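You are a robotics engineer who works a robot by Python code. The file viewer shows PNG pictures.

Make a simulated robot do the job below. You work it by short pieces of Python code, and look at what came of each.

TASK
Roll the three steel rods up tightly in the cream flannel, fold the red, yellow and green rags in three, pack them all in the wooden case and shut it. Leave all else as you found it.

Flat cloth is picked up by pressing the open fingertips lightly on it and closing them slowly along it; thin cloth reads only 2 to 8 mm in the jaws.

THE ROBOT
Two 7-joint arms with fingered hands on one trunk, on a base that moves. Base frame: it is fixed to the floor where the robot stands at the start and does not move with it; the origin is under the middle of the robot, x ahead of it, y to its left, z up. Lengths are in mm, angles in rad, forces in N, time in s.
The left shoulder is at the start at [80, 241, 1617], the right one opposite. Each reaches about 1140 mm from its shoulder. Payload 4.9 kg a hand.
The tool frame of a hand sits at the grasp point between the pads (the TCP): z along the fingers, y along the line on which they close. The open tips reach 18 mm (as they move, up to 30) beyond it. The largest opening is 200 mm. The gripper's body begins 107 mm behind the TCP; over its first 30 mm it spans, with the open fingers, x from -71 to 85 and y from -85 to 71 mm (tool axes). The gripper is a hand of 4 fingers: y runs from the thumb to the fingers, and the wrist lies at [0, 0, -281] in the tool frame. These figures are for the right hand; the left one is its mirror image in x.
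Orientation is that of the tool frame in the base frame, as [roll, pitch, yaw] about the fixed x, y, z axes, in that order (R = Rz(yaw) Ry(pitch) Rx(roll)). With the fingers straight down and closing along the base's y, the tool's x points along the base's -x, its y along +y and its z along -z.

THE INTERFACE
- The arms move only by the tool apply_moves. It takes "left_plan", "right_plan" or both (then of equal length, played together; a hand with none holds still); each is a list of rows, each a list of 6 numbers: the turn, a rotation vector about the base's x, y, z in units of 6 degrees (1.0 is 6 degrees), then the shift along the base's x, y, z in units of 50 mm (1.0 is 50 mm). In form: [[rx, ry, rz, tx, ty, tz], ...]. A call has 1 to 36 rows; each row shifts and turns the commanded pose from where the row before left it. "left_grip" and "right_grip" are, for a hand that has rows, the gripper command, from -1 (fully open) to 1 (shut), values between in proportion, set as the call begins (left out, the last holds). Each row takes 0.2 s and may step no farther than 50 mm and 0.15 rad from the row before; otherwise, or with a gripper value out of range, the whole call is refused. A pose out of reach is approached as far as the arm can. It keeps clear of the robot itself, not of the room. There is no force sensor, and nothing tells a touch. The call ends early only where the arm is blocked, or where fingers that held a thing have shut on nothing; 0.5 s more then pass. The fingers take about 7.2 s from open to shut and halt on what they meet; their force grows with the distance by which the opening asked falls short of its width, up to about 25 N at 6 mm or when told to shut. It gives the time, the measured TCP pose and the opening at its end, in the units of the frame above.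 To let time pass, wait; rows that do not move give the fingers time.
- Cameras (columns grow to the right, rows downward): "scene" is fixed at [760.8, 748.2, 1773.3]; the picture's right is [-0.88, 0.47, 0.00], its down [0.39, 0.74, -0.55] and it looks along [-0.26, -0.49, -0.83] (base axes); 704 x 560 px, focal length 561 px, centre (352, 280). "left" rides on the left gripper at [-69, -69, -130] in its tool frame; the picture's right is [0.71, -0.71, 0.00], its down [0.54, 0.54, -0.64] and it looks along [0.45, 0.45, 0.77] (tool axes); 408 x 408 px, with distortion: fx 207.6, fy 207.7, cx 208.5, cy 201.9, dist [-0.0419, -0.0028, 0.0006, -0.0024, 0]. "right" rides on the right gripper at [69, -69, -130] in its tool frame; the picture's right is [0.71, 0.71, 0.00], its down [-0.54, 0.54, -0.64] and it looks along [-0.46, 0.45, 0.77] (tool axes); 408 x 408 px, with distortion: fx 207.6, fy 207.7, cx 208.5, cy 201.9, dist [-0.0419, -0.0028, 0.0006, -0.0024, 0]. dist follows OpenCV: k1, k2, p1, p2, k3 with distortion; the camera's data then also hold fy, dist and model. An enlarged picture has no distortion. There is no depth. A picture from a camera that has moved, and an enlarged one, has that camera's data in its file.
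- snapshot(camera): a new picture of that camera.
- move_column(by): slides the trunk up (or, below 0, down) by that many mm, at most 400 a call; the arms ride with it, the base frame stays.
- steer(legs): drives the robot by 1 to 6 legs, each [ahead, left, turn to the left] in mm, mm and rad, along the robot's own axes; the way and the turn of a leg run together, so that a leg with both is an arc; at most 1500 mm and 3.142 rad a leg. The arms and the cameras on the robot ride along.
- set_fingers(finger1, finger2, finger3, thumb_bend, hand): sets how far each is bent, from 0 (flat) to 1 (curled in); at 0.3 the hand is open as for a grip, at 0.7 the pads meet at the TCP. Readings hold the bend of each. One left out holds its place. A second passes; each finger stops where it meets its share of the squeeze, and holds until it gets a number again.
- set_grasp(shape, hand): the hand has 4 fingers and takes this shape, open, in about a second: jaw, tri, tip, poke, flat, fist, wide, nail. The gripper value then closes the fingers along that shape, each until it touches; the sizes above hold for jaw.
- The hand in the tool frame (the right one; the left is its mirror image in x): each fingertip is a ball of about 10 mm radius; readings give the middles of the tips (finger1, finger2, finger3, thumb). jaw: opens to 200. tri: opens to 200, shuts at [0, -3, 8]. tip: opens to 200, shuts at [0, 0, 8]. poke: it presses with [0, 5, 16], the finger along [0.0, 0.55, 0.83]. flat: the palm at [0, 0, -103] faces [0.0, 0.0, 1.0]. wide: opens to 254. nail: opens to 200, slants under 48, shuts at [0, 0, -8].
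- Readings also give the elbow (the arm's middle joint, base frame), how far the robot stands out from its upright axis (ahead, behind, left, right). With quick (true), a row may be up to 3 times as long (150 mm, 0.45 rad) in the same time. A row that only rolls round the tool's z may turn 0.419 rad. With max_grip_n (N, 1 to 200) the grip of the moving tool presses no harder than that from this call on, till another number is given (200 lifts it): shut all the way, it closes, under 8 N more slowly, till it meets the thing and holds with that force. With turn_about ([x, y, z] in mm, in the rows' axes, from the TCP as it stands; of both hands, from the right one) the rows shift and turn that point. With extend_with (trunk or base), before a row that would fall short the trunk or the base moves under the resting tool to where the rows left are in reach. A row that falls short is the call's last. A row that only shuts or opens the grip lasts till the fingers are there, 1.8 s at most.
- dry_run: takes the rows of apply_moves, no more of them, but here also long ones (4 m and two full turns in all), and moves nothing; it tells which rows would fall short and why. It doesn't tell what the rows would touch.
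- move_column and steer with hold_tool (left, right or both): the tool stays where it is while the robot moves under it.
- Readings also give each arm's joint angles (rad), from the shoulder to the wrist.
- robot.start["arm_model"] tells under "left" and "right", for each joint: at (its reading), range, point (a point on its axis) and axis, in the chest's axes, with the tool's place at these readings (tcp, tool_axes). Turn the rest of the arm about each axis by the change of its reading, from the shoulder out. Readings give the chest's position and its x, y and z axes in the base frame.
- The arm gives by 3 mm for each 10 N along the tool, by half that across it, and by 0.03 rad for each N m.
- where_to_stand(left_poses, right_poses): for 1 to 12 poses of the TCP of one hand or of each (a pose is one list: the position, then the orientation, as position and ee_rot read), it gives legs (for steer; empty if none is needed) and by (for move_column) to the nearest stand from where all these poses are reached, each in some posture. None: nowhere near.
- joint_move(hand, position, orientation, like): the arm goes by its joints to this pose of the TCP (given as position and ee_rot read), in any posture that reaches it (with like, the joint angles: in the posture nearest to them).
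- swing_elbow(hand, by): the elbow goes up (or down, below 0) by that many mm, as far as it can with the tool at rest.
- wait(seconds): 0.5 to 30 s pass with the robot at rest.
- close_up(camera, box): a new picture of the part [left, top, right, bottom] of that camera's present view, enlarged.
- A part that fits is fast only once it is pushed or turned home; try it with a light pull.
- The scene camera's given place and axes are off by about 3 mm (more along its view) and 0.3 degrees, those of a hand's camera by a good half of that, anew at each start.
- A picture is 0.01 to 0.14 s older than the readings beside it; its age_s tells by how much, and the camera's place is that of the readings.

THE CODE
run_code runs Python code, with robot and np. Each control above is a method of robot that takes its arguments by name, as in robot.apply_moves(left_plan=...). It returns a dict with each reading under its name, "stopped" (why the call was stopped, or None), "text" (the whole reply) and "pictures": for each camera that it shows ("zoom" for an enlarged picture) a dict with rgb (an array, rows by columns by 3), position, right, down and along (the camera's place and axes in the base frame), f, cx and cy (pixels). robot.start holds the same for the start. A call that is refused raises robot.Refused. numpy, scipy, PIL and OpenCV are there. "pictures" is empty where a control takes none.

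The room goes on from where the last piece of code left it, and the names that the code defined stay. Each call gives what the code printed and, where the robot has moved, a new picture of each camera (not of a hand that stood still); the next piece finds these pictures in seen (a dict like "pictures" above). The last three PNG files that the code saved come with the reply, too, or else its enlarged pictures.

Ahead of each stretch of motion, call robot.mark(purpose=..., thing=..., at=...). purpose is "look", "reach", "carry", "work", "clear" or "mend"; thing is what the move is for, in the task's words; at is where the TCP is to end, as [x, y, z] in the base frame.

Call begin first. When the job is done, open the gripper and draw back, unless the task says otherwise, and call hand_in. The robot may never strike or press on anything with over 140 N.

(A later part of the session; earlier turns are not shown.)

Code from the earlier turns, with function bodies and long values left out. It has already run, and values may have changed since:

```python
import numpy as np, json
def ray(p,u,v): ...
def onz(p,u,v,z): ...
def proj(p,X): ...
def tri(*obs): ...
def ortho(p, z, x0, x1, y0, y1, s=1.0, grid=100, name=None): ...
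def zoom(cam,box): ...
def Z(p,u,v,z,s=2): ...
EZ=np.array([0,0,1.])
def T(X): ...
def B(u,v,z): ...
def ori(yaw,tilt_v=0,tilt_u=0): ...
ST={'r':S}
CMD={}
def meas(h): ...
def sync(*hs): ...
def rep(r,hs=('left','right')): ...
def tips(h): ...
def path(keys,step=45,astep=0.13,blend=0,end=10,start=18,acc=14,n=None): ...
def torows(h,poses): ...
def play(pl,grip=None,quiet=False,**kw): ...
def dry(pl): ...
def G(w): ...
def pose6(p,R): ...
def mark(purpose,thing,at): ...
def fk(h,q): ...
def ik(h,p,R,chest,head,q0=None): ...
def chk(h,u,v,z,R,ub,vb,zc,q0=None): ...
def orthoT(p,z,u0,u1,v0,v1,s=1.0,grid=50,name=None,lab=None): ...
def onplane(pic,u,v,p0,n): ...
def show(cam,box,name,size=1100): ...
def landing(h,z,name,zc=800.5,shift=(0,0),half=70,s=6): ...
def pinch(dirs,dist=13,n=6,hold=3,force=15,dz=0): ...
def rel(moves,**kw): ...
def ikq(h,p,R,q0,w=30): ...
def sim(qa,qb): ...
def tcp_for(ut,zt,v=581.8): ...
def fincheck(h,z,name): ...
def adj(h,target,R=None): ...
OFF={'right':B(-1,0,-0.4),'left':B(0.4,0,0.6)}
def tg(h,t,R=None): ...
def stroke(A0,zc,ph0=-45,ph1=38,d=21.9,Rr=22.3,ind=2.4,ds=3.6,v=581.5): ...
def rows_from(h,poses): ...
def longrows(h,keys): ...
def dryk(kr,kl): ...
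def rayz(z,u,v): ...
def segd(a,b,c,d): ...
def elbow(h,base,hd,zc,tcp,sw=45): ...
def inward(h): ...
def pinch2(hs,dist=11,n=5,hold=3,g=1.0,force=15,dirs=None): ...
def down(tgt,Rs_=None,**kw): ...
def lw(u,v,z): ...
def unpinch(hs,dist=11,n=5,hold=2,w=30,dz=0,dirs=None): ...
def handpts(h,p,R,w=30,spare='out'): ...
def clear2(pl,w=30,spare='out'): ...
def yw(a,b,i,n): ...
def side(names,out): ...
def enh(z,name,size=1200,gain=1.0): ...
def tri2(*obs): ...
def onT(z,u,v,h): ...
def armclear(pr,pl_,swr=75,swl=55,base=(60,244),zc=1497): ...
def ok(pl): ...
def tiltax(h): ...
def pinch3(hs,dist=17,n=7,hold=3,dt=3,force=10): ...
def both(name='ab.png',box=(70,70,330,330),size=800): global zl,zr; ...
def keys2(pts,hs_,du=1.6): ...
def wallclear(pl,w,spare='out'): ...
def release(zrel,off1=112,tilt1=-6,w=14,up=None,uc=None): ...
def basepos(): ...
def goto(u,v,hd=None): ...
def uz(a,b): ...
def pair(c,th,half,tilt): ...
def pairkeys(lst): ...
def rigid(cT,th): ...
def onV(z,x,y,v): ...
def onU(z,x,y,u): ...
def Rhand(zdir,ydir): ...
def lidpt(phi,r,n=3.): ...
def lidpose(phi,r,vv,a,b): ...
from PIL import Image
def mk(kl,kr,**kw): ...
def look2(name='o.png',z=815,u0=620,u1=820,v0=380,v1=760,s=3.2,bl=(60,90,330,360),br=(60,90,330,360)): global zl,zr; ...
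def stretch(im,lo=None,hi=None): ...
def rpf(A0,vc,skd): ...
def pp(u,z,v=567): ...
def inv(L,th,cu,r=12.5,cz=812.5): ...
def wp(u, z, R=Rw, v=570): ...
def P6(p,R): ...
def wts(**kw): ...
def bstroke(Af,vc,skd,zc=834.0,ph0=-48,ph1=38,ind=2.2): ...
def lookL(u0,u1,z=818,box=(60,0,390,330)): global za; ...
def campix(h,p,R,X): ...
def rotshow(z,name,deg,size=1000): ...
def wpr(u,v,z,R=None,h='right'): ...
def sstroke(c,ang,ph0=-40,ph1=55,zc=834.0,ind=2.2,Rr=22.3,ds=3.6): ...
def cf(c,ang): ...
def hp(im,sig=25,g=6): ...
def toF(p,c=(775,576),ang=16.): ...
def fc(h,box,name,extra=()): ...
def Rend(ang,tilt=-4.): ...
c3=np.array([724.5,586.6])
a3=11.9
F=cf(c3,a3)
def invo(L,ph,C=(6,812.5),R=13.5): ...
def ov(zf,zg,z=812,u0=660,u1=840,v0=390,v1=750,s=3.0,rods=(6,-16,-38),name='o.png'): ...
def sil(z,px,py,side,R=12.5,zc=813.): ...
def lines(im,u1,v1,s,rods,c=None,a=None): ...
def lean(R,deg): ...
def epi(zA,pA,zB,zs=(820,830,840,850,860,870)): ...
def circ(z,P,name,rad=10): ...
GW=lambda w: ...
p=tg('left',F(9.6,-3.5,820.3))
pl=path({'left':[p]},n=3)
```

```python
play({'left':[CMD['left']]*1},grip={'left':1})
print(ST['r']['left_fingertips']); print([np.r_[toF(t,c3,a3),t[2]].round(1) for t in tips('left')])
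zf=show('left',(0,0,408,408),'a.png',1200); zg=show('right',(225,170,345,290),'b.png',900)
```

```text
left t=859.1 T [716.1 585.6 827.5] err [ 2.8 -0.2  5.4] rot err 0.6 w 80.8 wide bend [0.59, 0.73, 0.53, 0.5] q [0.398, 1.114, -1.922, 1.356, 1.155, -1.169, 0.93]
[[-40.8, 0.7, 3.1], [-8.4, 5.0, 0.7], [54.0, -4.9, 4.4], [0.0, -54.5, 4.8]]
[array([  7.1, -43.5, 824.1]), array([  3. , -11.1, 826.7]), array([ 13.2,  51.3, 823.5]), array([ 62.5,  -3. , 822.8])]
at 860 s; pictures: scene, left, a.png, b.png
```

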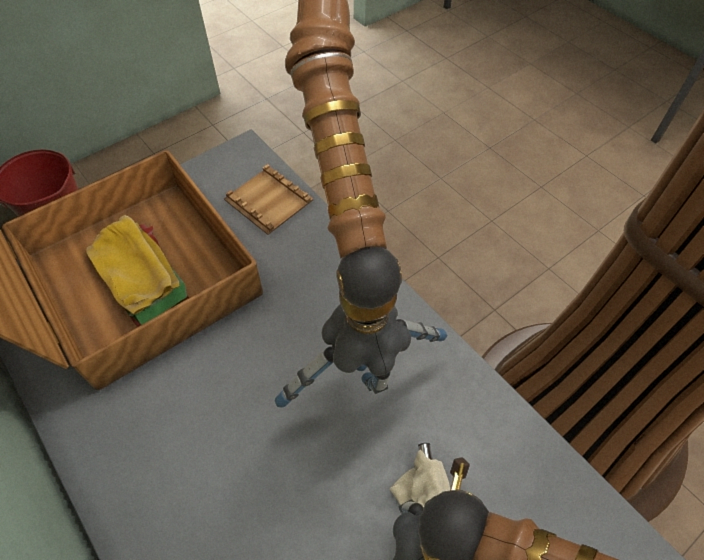

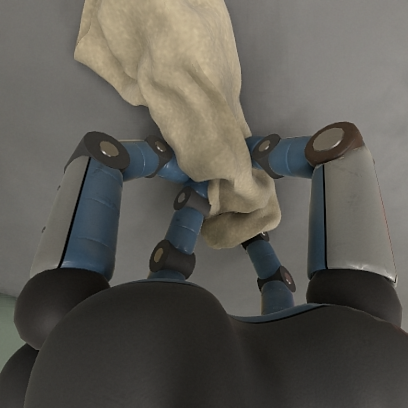

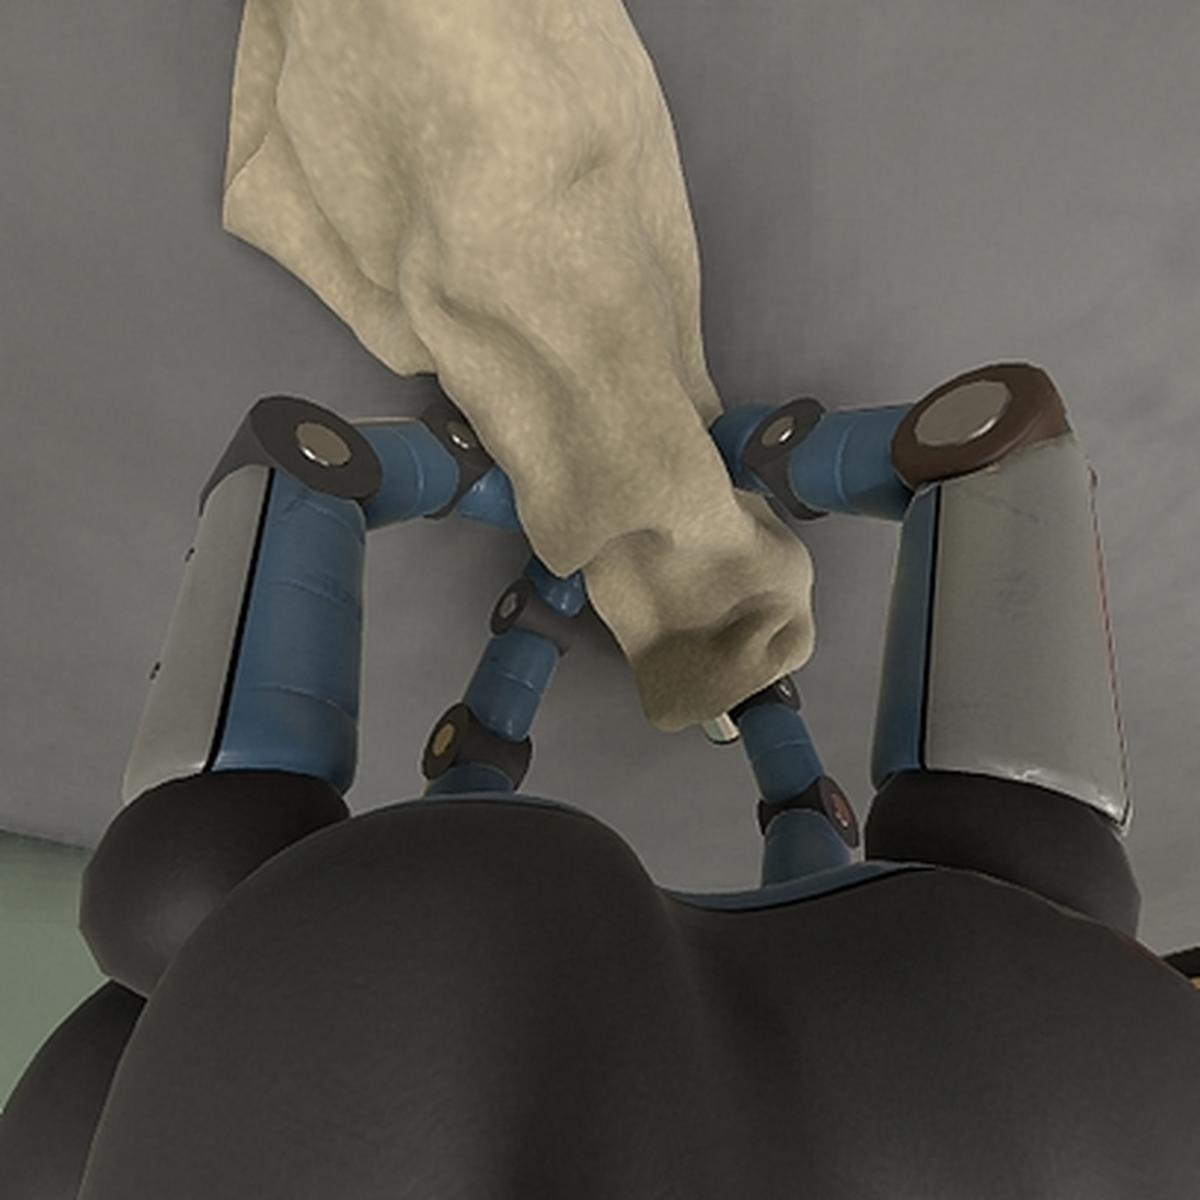

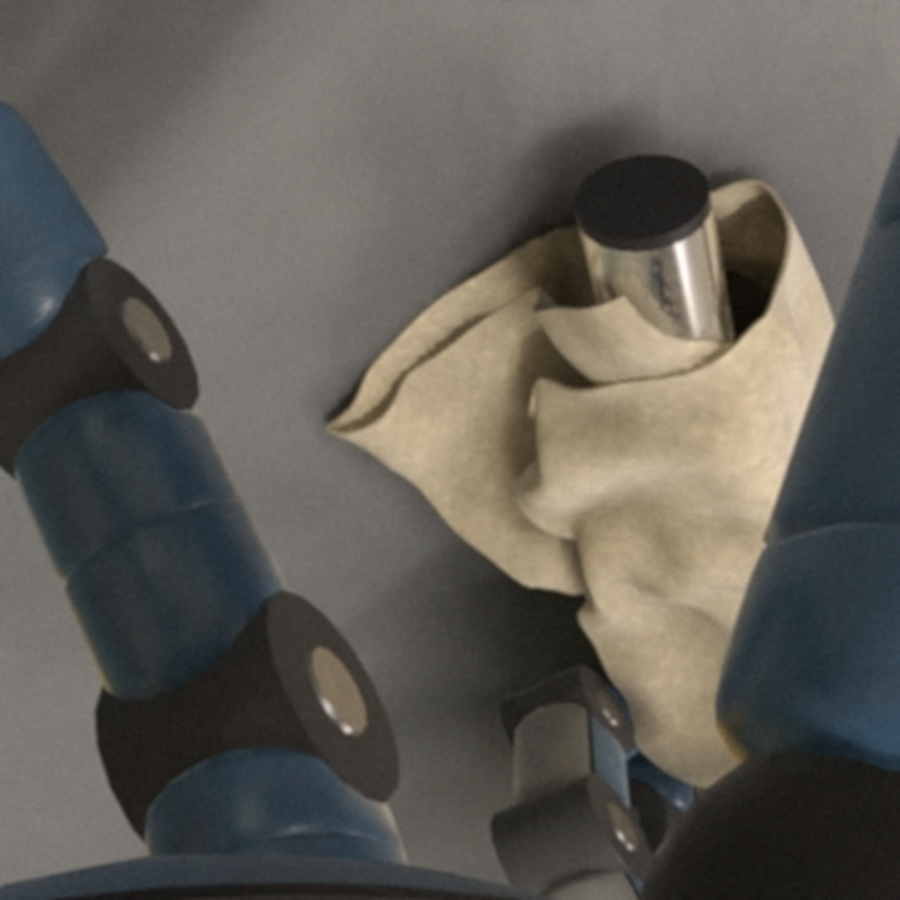

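```python
print(ST['r']['text'][:330])
zs=show('scene',(360,420,500,560),'c.png',1000)
z1=show('left',(170,130,330,290),'a.png',1000)
z2=show('left',(50,0,280,230),'b.png',1000)
```

```text
t: 859.1
left_position: [604.5, 700.2, 827.5]
left_ee_rot: [-3.14, -0.007, 1.541]
left_grip_width: 80.8
left_shape: wide
left_bend: [0.59, 0.73, 0.53, 0.5]
left_fingertips: [[-40.8, 0.7, 3.1], [-8.4, 5.0, 0.7], [54.0, -4.9, 4.4], [0.0, -54.5, 4.8]]
left_joint angles: [0.398, 1.114, -1.922, 1.356, 1.155, -1.169, 0.93]
left_elbow:
at 861 s; pictures: c.png, a.png, b.png
```

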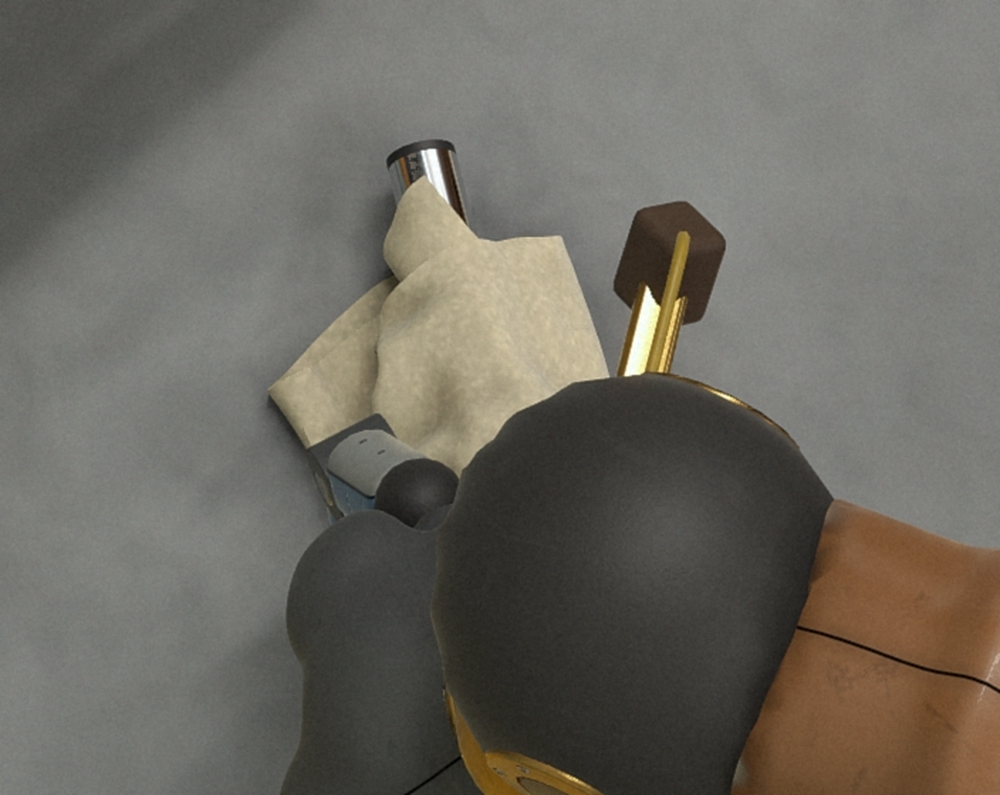

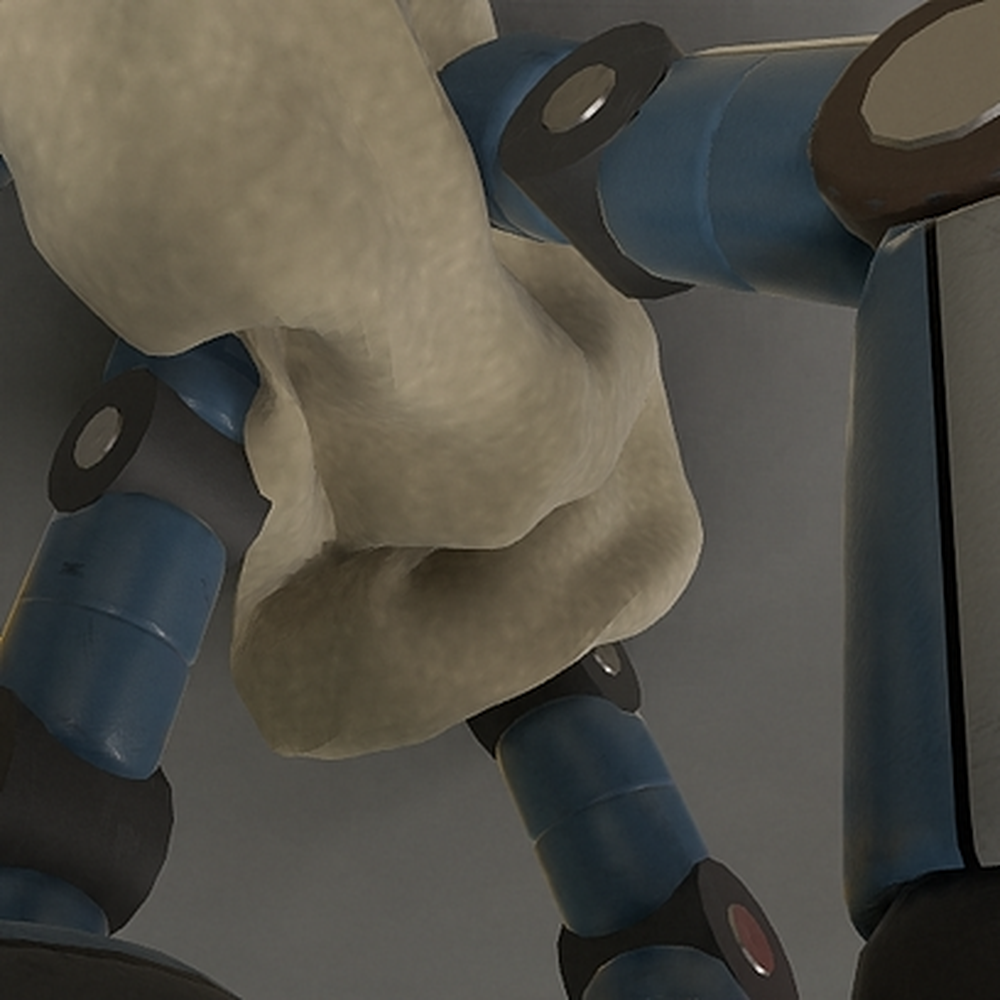

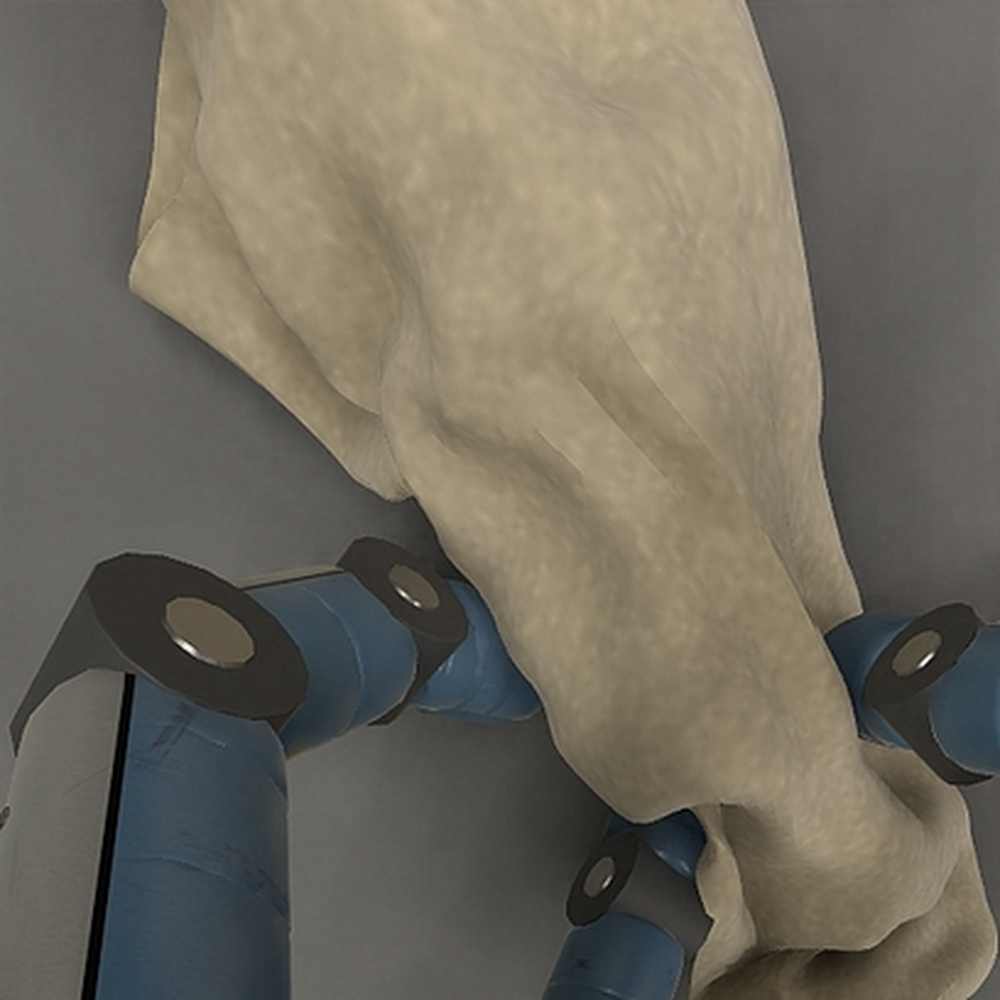

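```python
r=robot.snapshot(camera='left'); print(r['text'][:420])
ST['r'].update({k:v for k,v in r.items() if k.startswith('left_') or k.startswith('right_')})
print([np.r_[toF(t,c3,a3),t[2]].round(1) for t in tips('left')])
zf=show('left',(0,0,408,408),'a.png',1200); zg=show('right',(215,150,345,300),'b.png',1000)
zs=show('scene',(360,420,500,560),'c.png',1000)
```

```text
taken
[array([  7.1, -43.5, 824.1]), array([  3. , -11.1, 826.7]), array([ 13.2,  51.3, 823.5]), array([ 62.5,  -3. , 822.8])]
at 861 s; pictures: a.png, b.png, c.png
```

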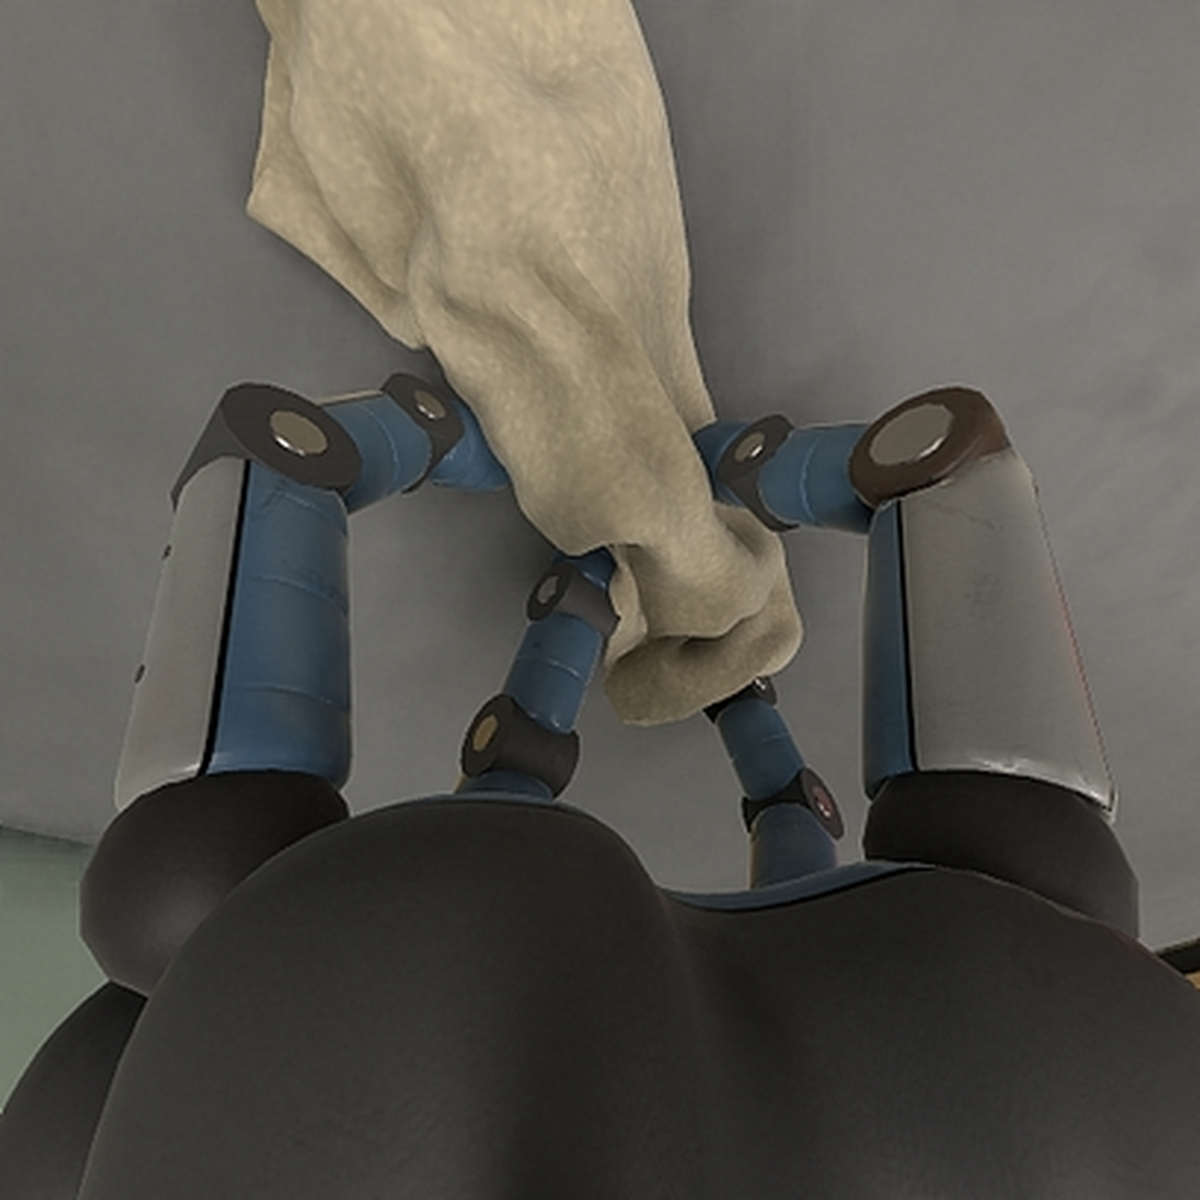

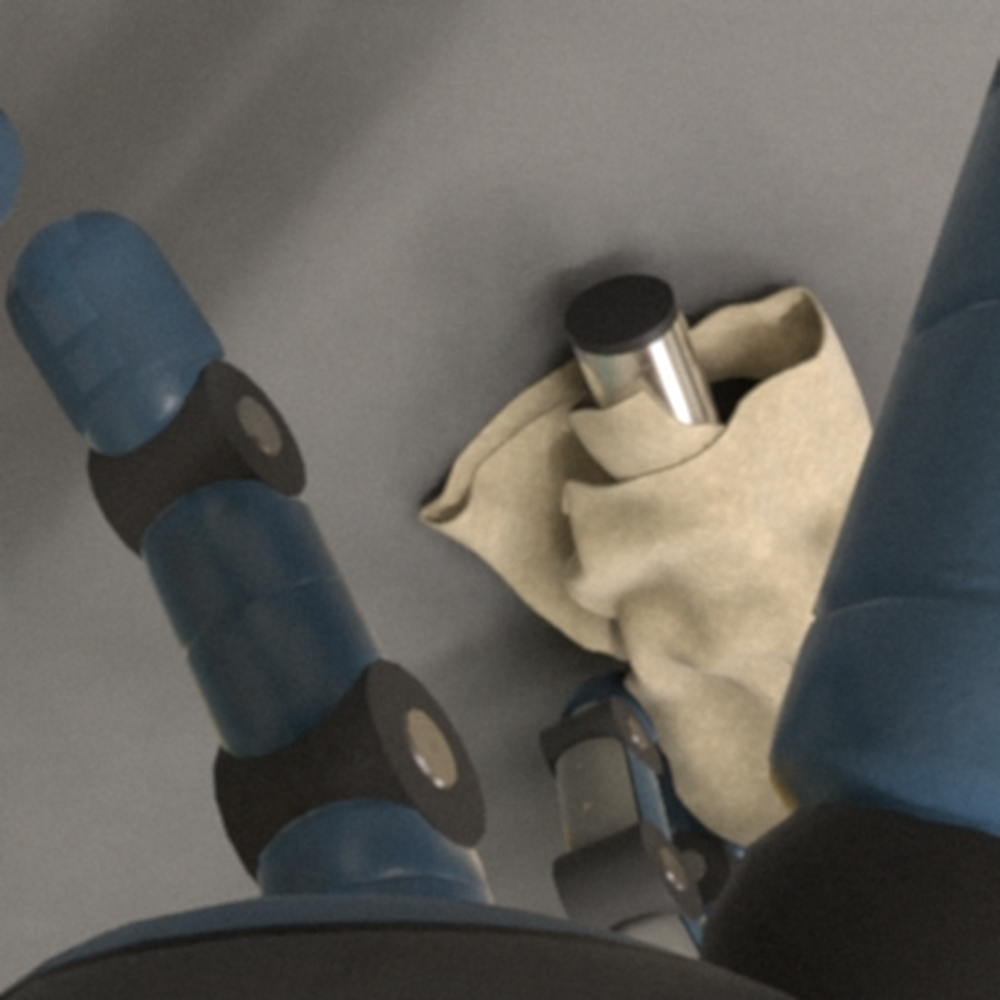

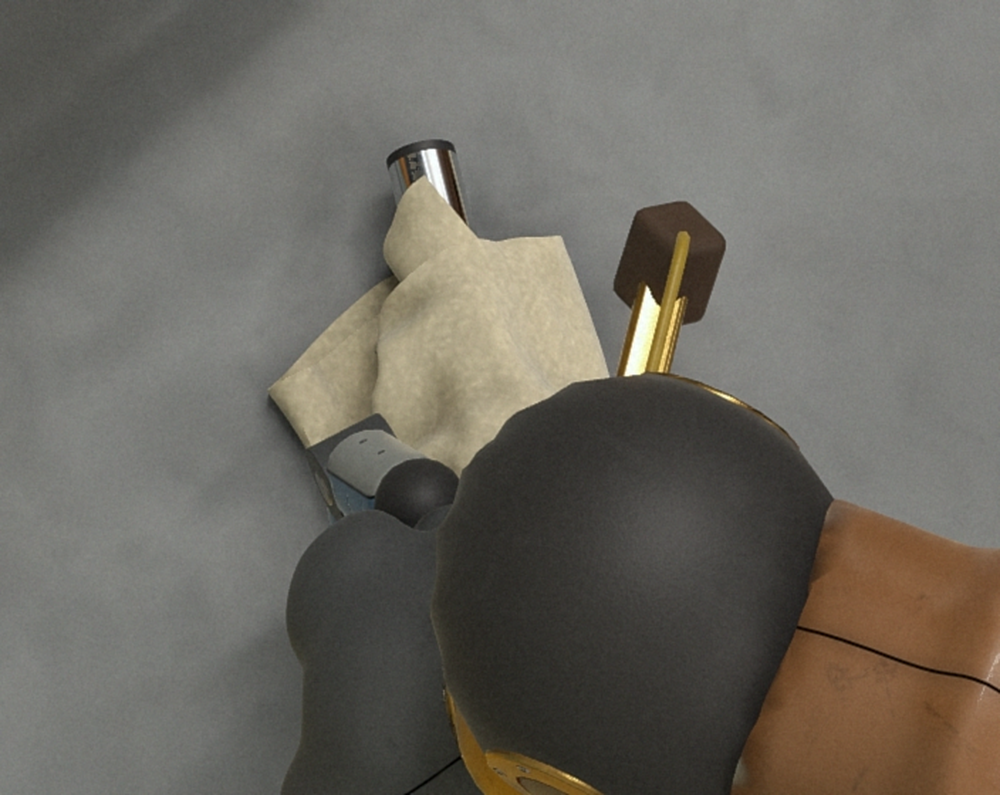

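```python
for nm,a,b in [('rod end top',(422,143),(620,335)),('far corner',(268,390),(420,517)),('near corner',(561,237),(805,289)),('inner tip',(424,177),(645,392))]:
    p,e=tri2((zs,*a),(zg,*b)); print(nm,p,toF(p,c3,a3),e)
for zz in (812,822,832): print(zz,toF(onT(zg,620,313,zz),c3,a3),toF(onT(zs,422,150,zz),c3,a3))
print(list(r.keys()))
a=orthoT(zf,820,590,800,400,740,s=3.2,grid=20); b=orthoT(zs,820,590,800,400,740,s=3.2,grid=20)
im=Image.new('RGB',(a.size[0],a.size[1]*2));im.paste(a,(0,0));im.paste(b,(0,a.size[1]));im.save('o.png')
```

```text
rod end top [615.  439.6 826.5] [  76.8 -166.4] [2.7, 2.7]
far corner [691.6 462.8 804.3] [   6.7 -127.9] [1.9, 1.9]
near corner [594.4 483.1 804.7] [ 106.  -128.1] [2.2, 2.2]
inner tip [621.5 449.2 832.1] [  72.5 -155.7] [1.3, 1.3]
812 [  74.7 -158.7] [  81.9 -167. ]
822 [  76.6 -168.3] [  79.5 -164.8]
832 [  78.4 -177.9] [  77.1 -162.5]
['stopped', 'text', 'taken', 'pictures']
at 861 s; pictures: o.png
```

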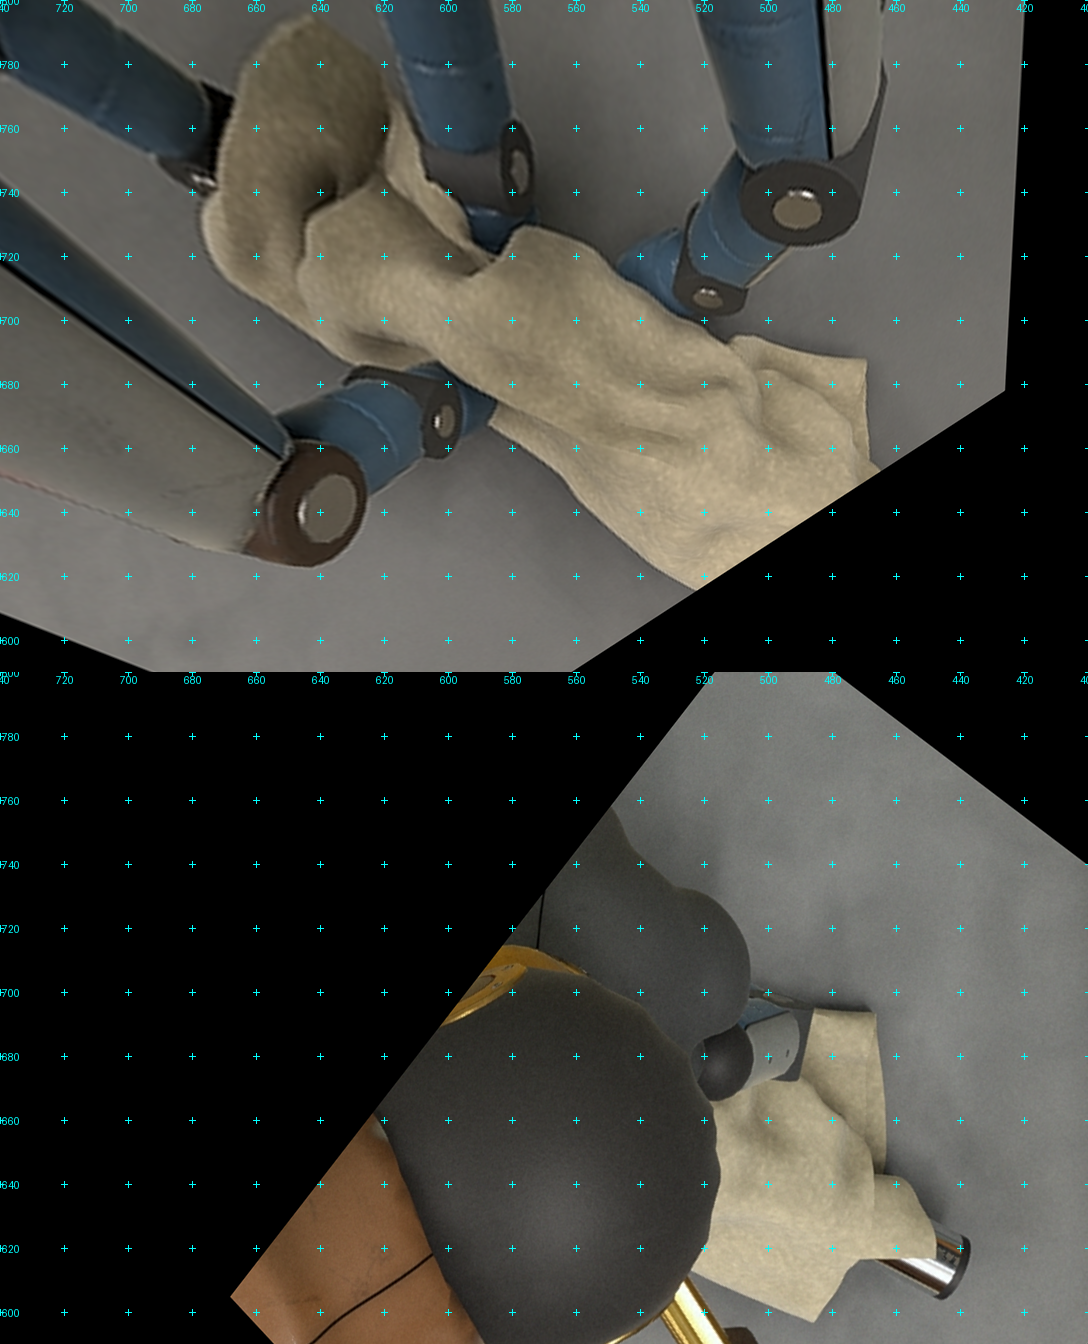

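```python
mark('mend','cream flannel roll',B(*F(20,-20,900)))
p=(CMD['left'][0]+EZ*6,CMD['left'][1])
pl=path({'left':[p]},n=6,step=5,start=1,end=1,acc=1)
play(pl,grip={'left':GW(130)})
print(ST['r']['left_fingertips']); print([np.r_[toF(t,c3,a3),t[2]].round(1) for t in tips('left')])
zf=show('left',(0,0,408,408),'a.png',1200); zg=show('right',(215,150,345,300),'b.png',1000)
```

```text
left t=863.2 T [715.2 584.8 827.5] err [ 1.8 -0.9 -0.6] rot err 0.2 w 95.0 wide bend [0.52, 0.53, 0.48, 0.51] q [0.405, 1.114, -1.92, 1.365, 1.155, -1.168, 0.925]
[[-53.7, 3.8, 7.9], [0.9, 51.8, 7.9], [64.4, 2.2, 8.7], [-0.4, -59.1, 9.2]]
[array([  5. , -57.4, 819.6]), array([-43. ,  -2.8, 819.4]), array([  6.6,  60.7, 818.8]), array([ 67.9,  -4.1, 818.5])]
at 863 s; pictures: scene, left, a.png, b.png
```

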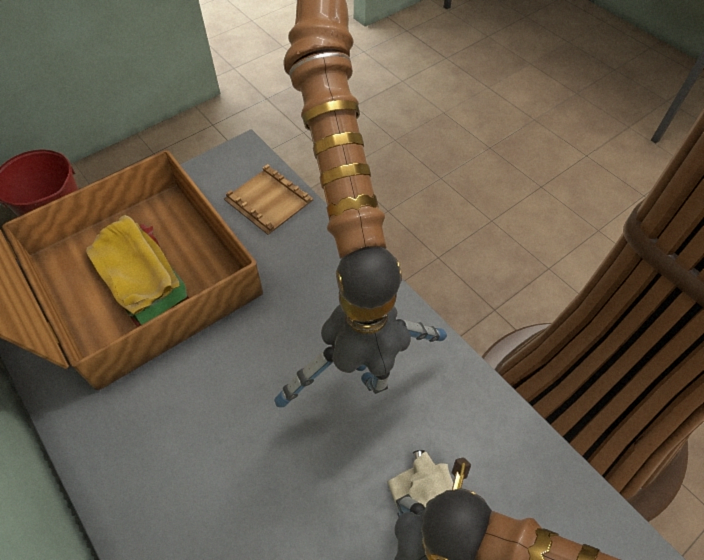

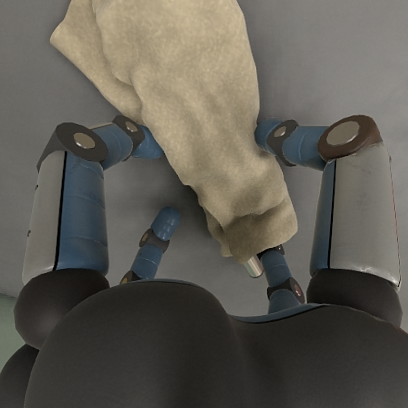

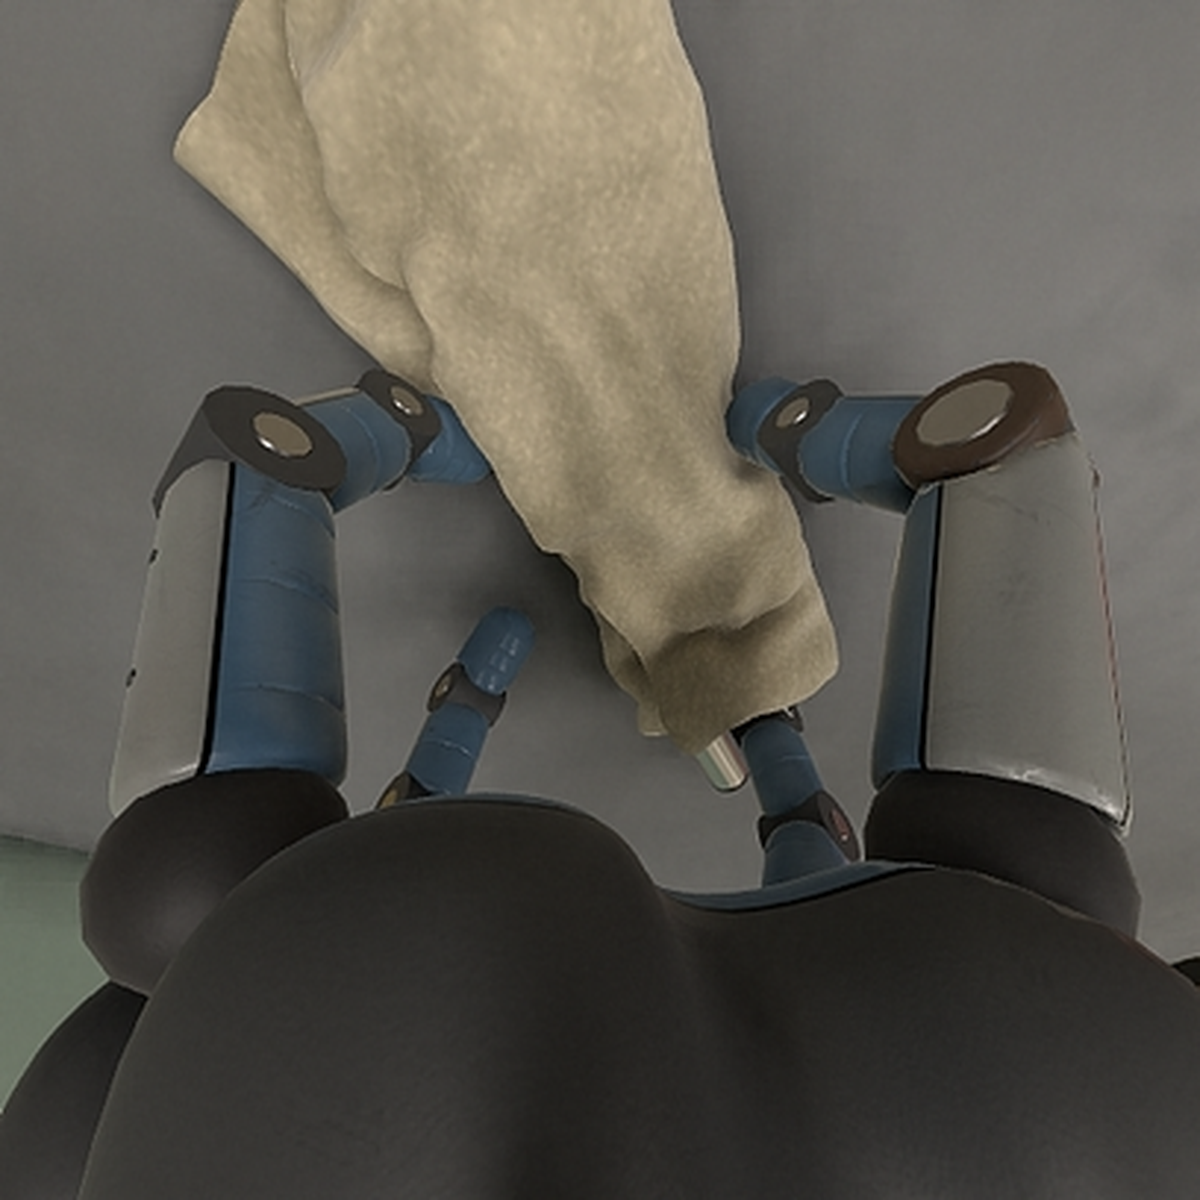

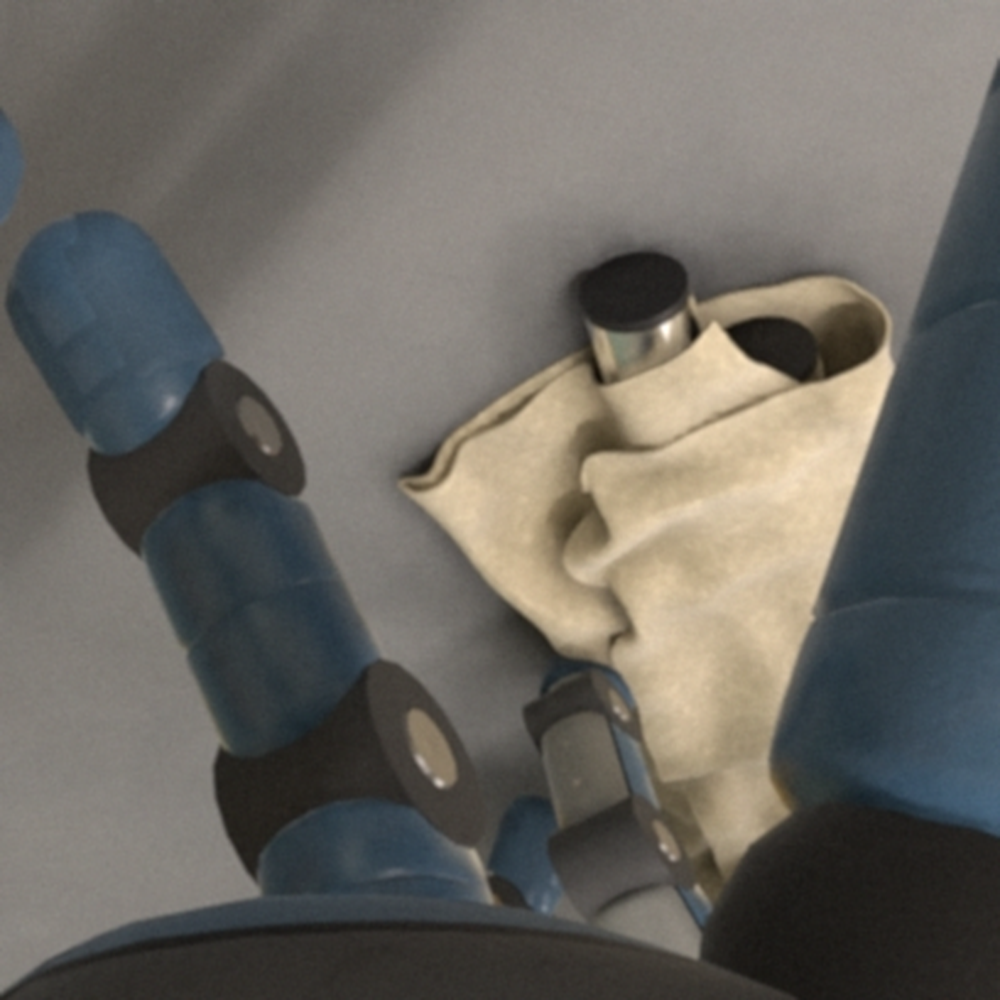

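```python
OFF['left']=meas('left')[0]-CMD['left'][0]
pl=path({'left':[tg('left',F(2,-6,845)),tg('left',F(18,-14,905))]},step=18,start=4,end=10,acc=4,blend=5)
play(pl,grip={'left':GW(160)})
print([np.r_[toF(t,c3,a3),t[2]].round(1) for t in tips('left')])
zf=show('left',(0,0,408,408),'a.png',1200); zg=show('right',(215,150,345,300),'b.png',1000)
orthoT(zf,818,590,800,400,740,s=3.4,grid=20,name='o.png')
```

```text
left t=865.3 T [703.5 576.9 903.7] err [ 1.3 -0.6 -1.9] rot err 0.2 w 159.4 wide bend [0.38, 0.38, 0.38, 0.38] q [0.445, 1.204, -1.89, 1.546, 1.19, -1.262, 1.019]
[array([  18.4, -103.6,  895.6]), array([-70.4, -14.2, 895.2]), array([ 18.4,  74.9, 895.2]), array([107.3, -13.7, 895.3])]
at 865 s; pictures: scene, left, a.png, b.png, o.png
```

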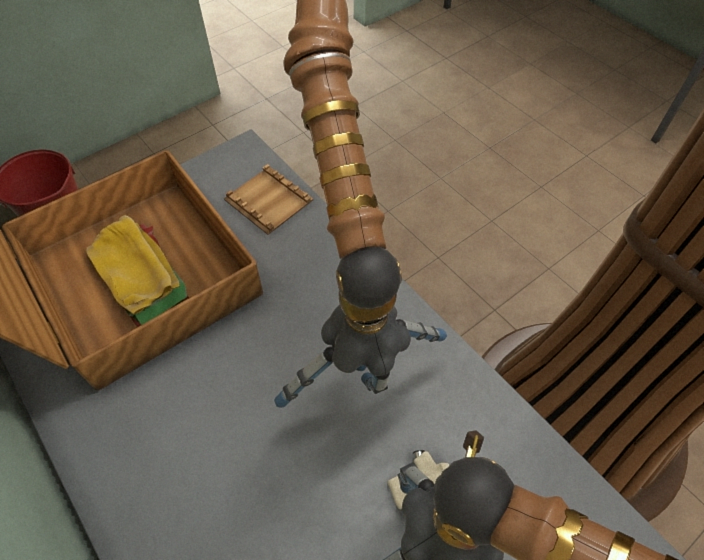

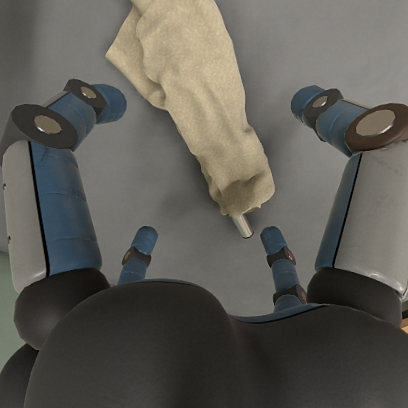

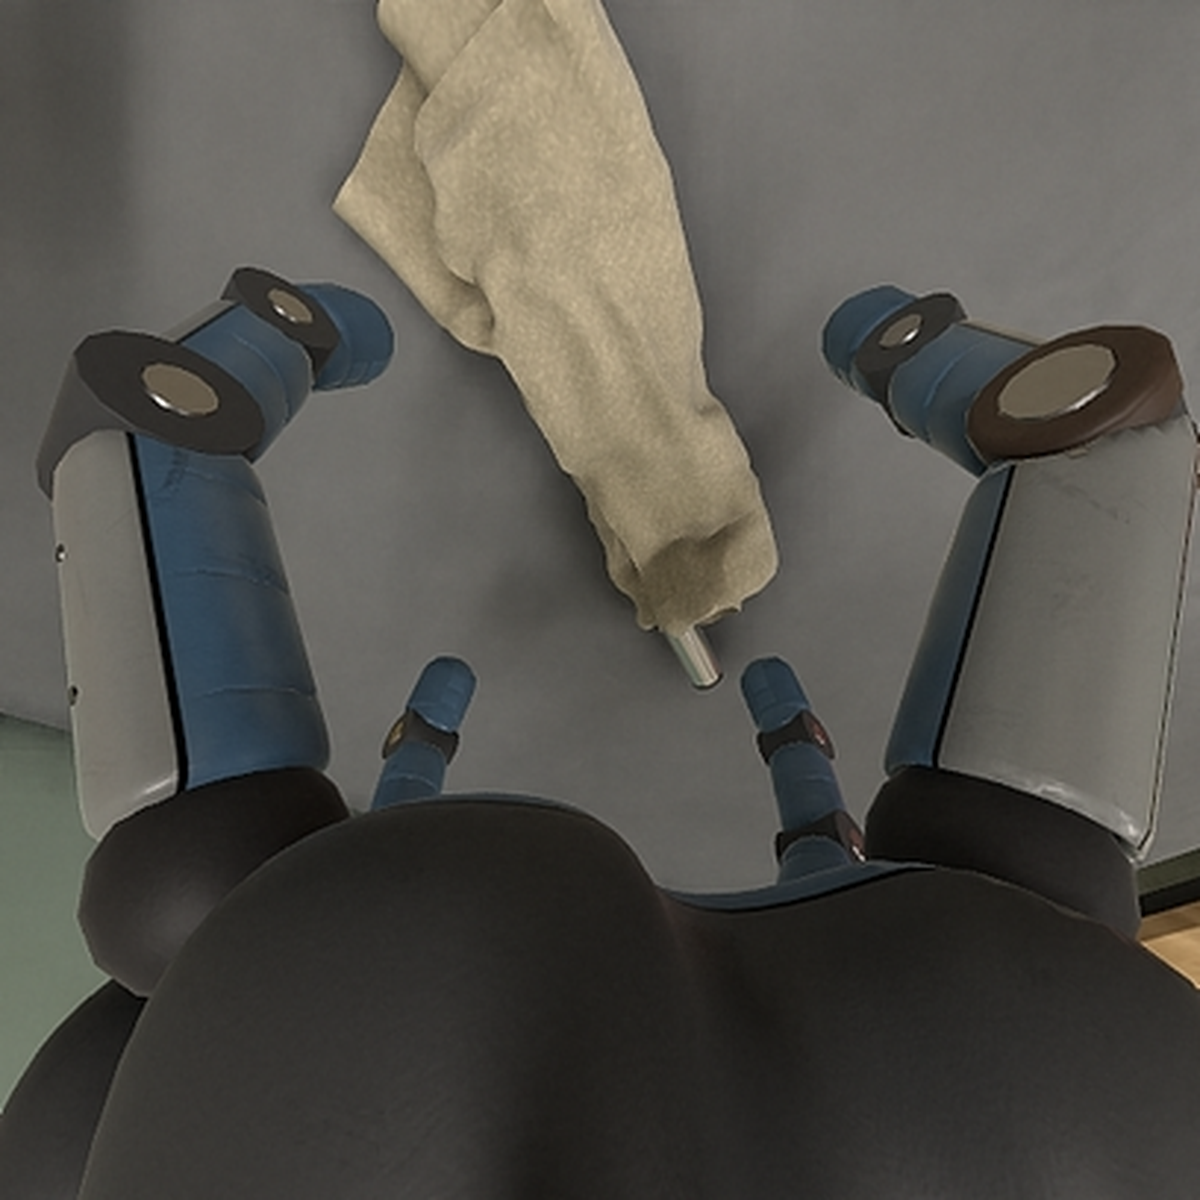

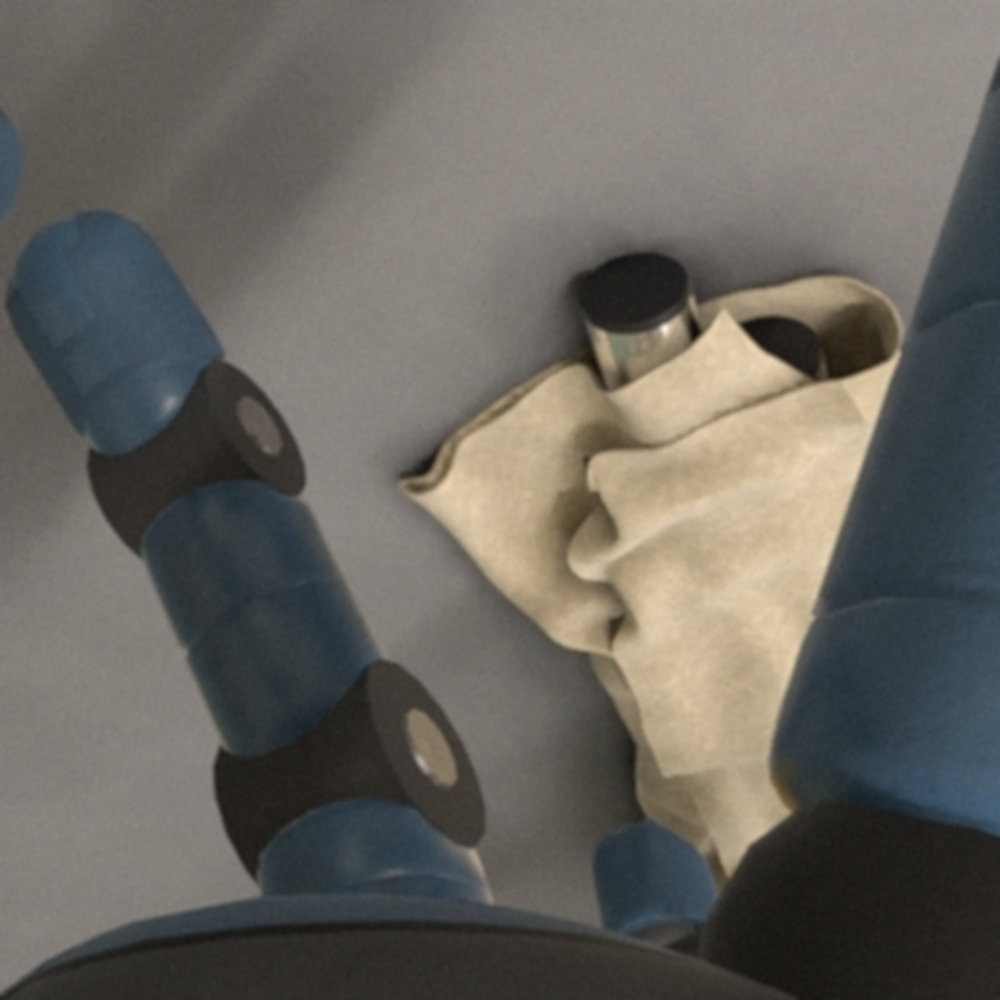

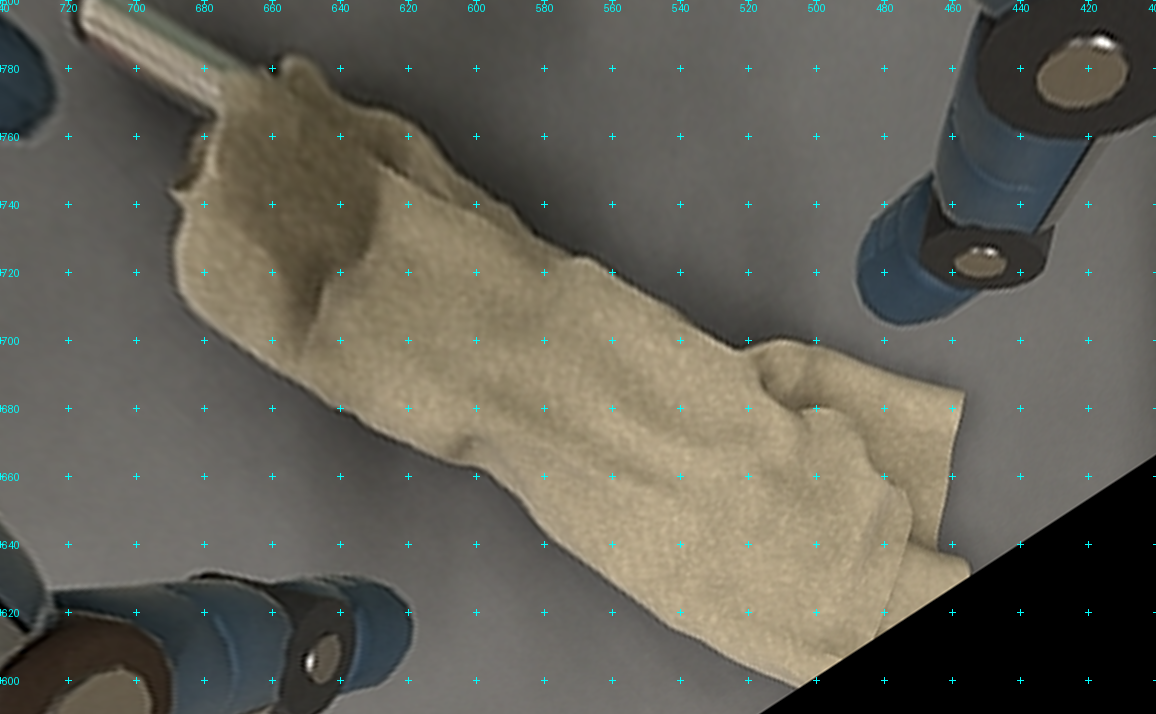

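```python
z1=show('left',(195,175,285,265),'a.png',1000)
z2=show('right',(260,175,340,255),'b.png',1000)
z3=show('scene',(380,435,460,515),'c.png',1000)
```

```text
at 865 s; pictures: a.png, b.png, c.png
```

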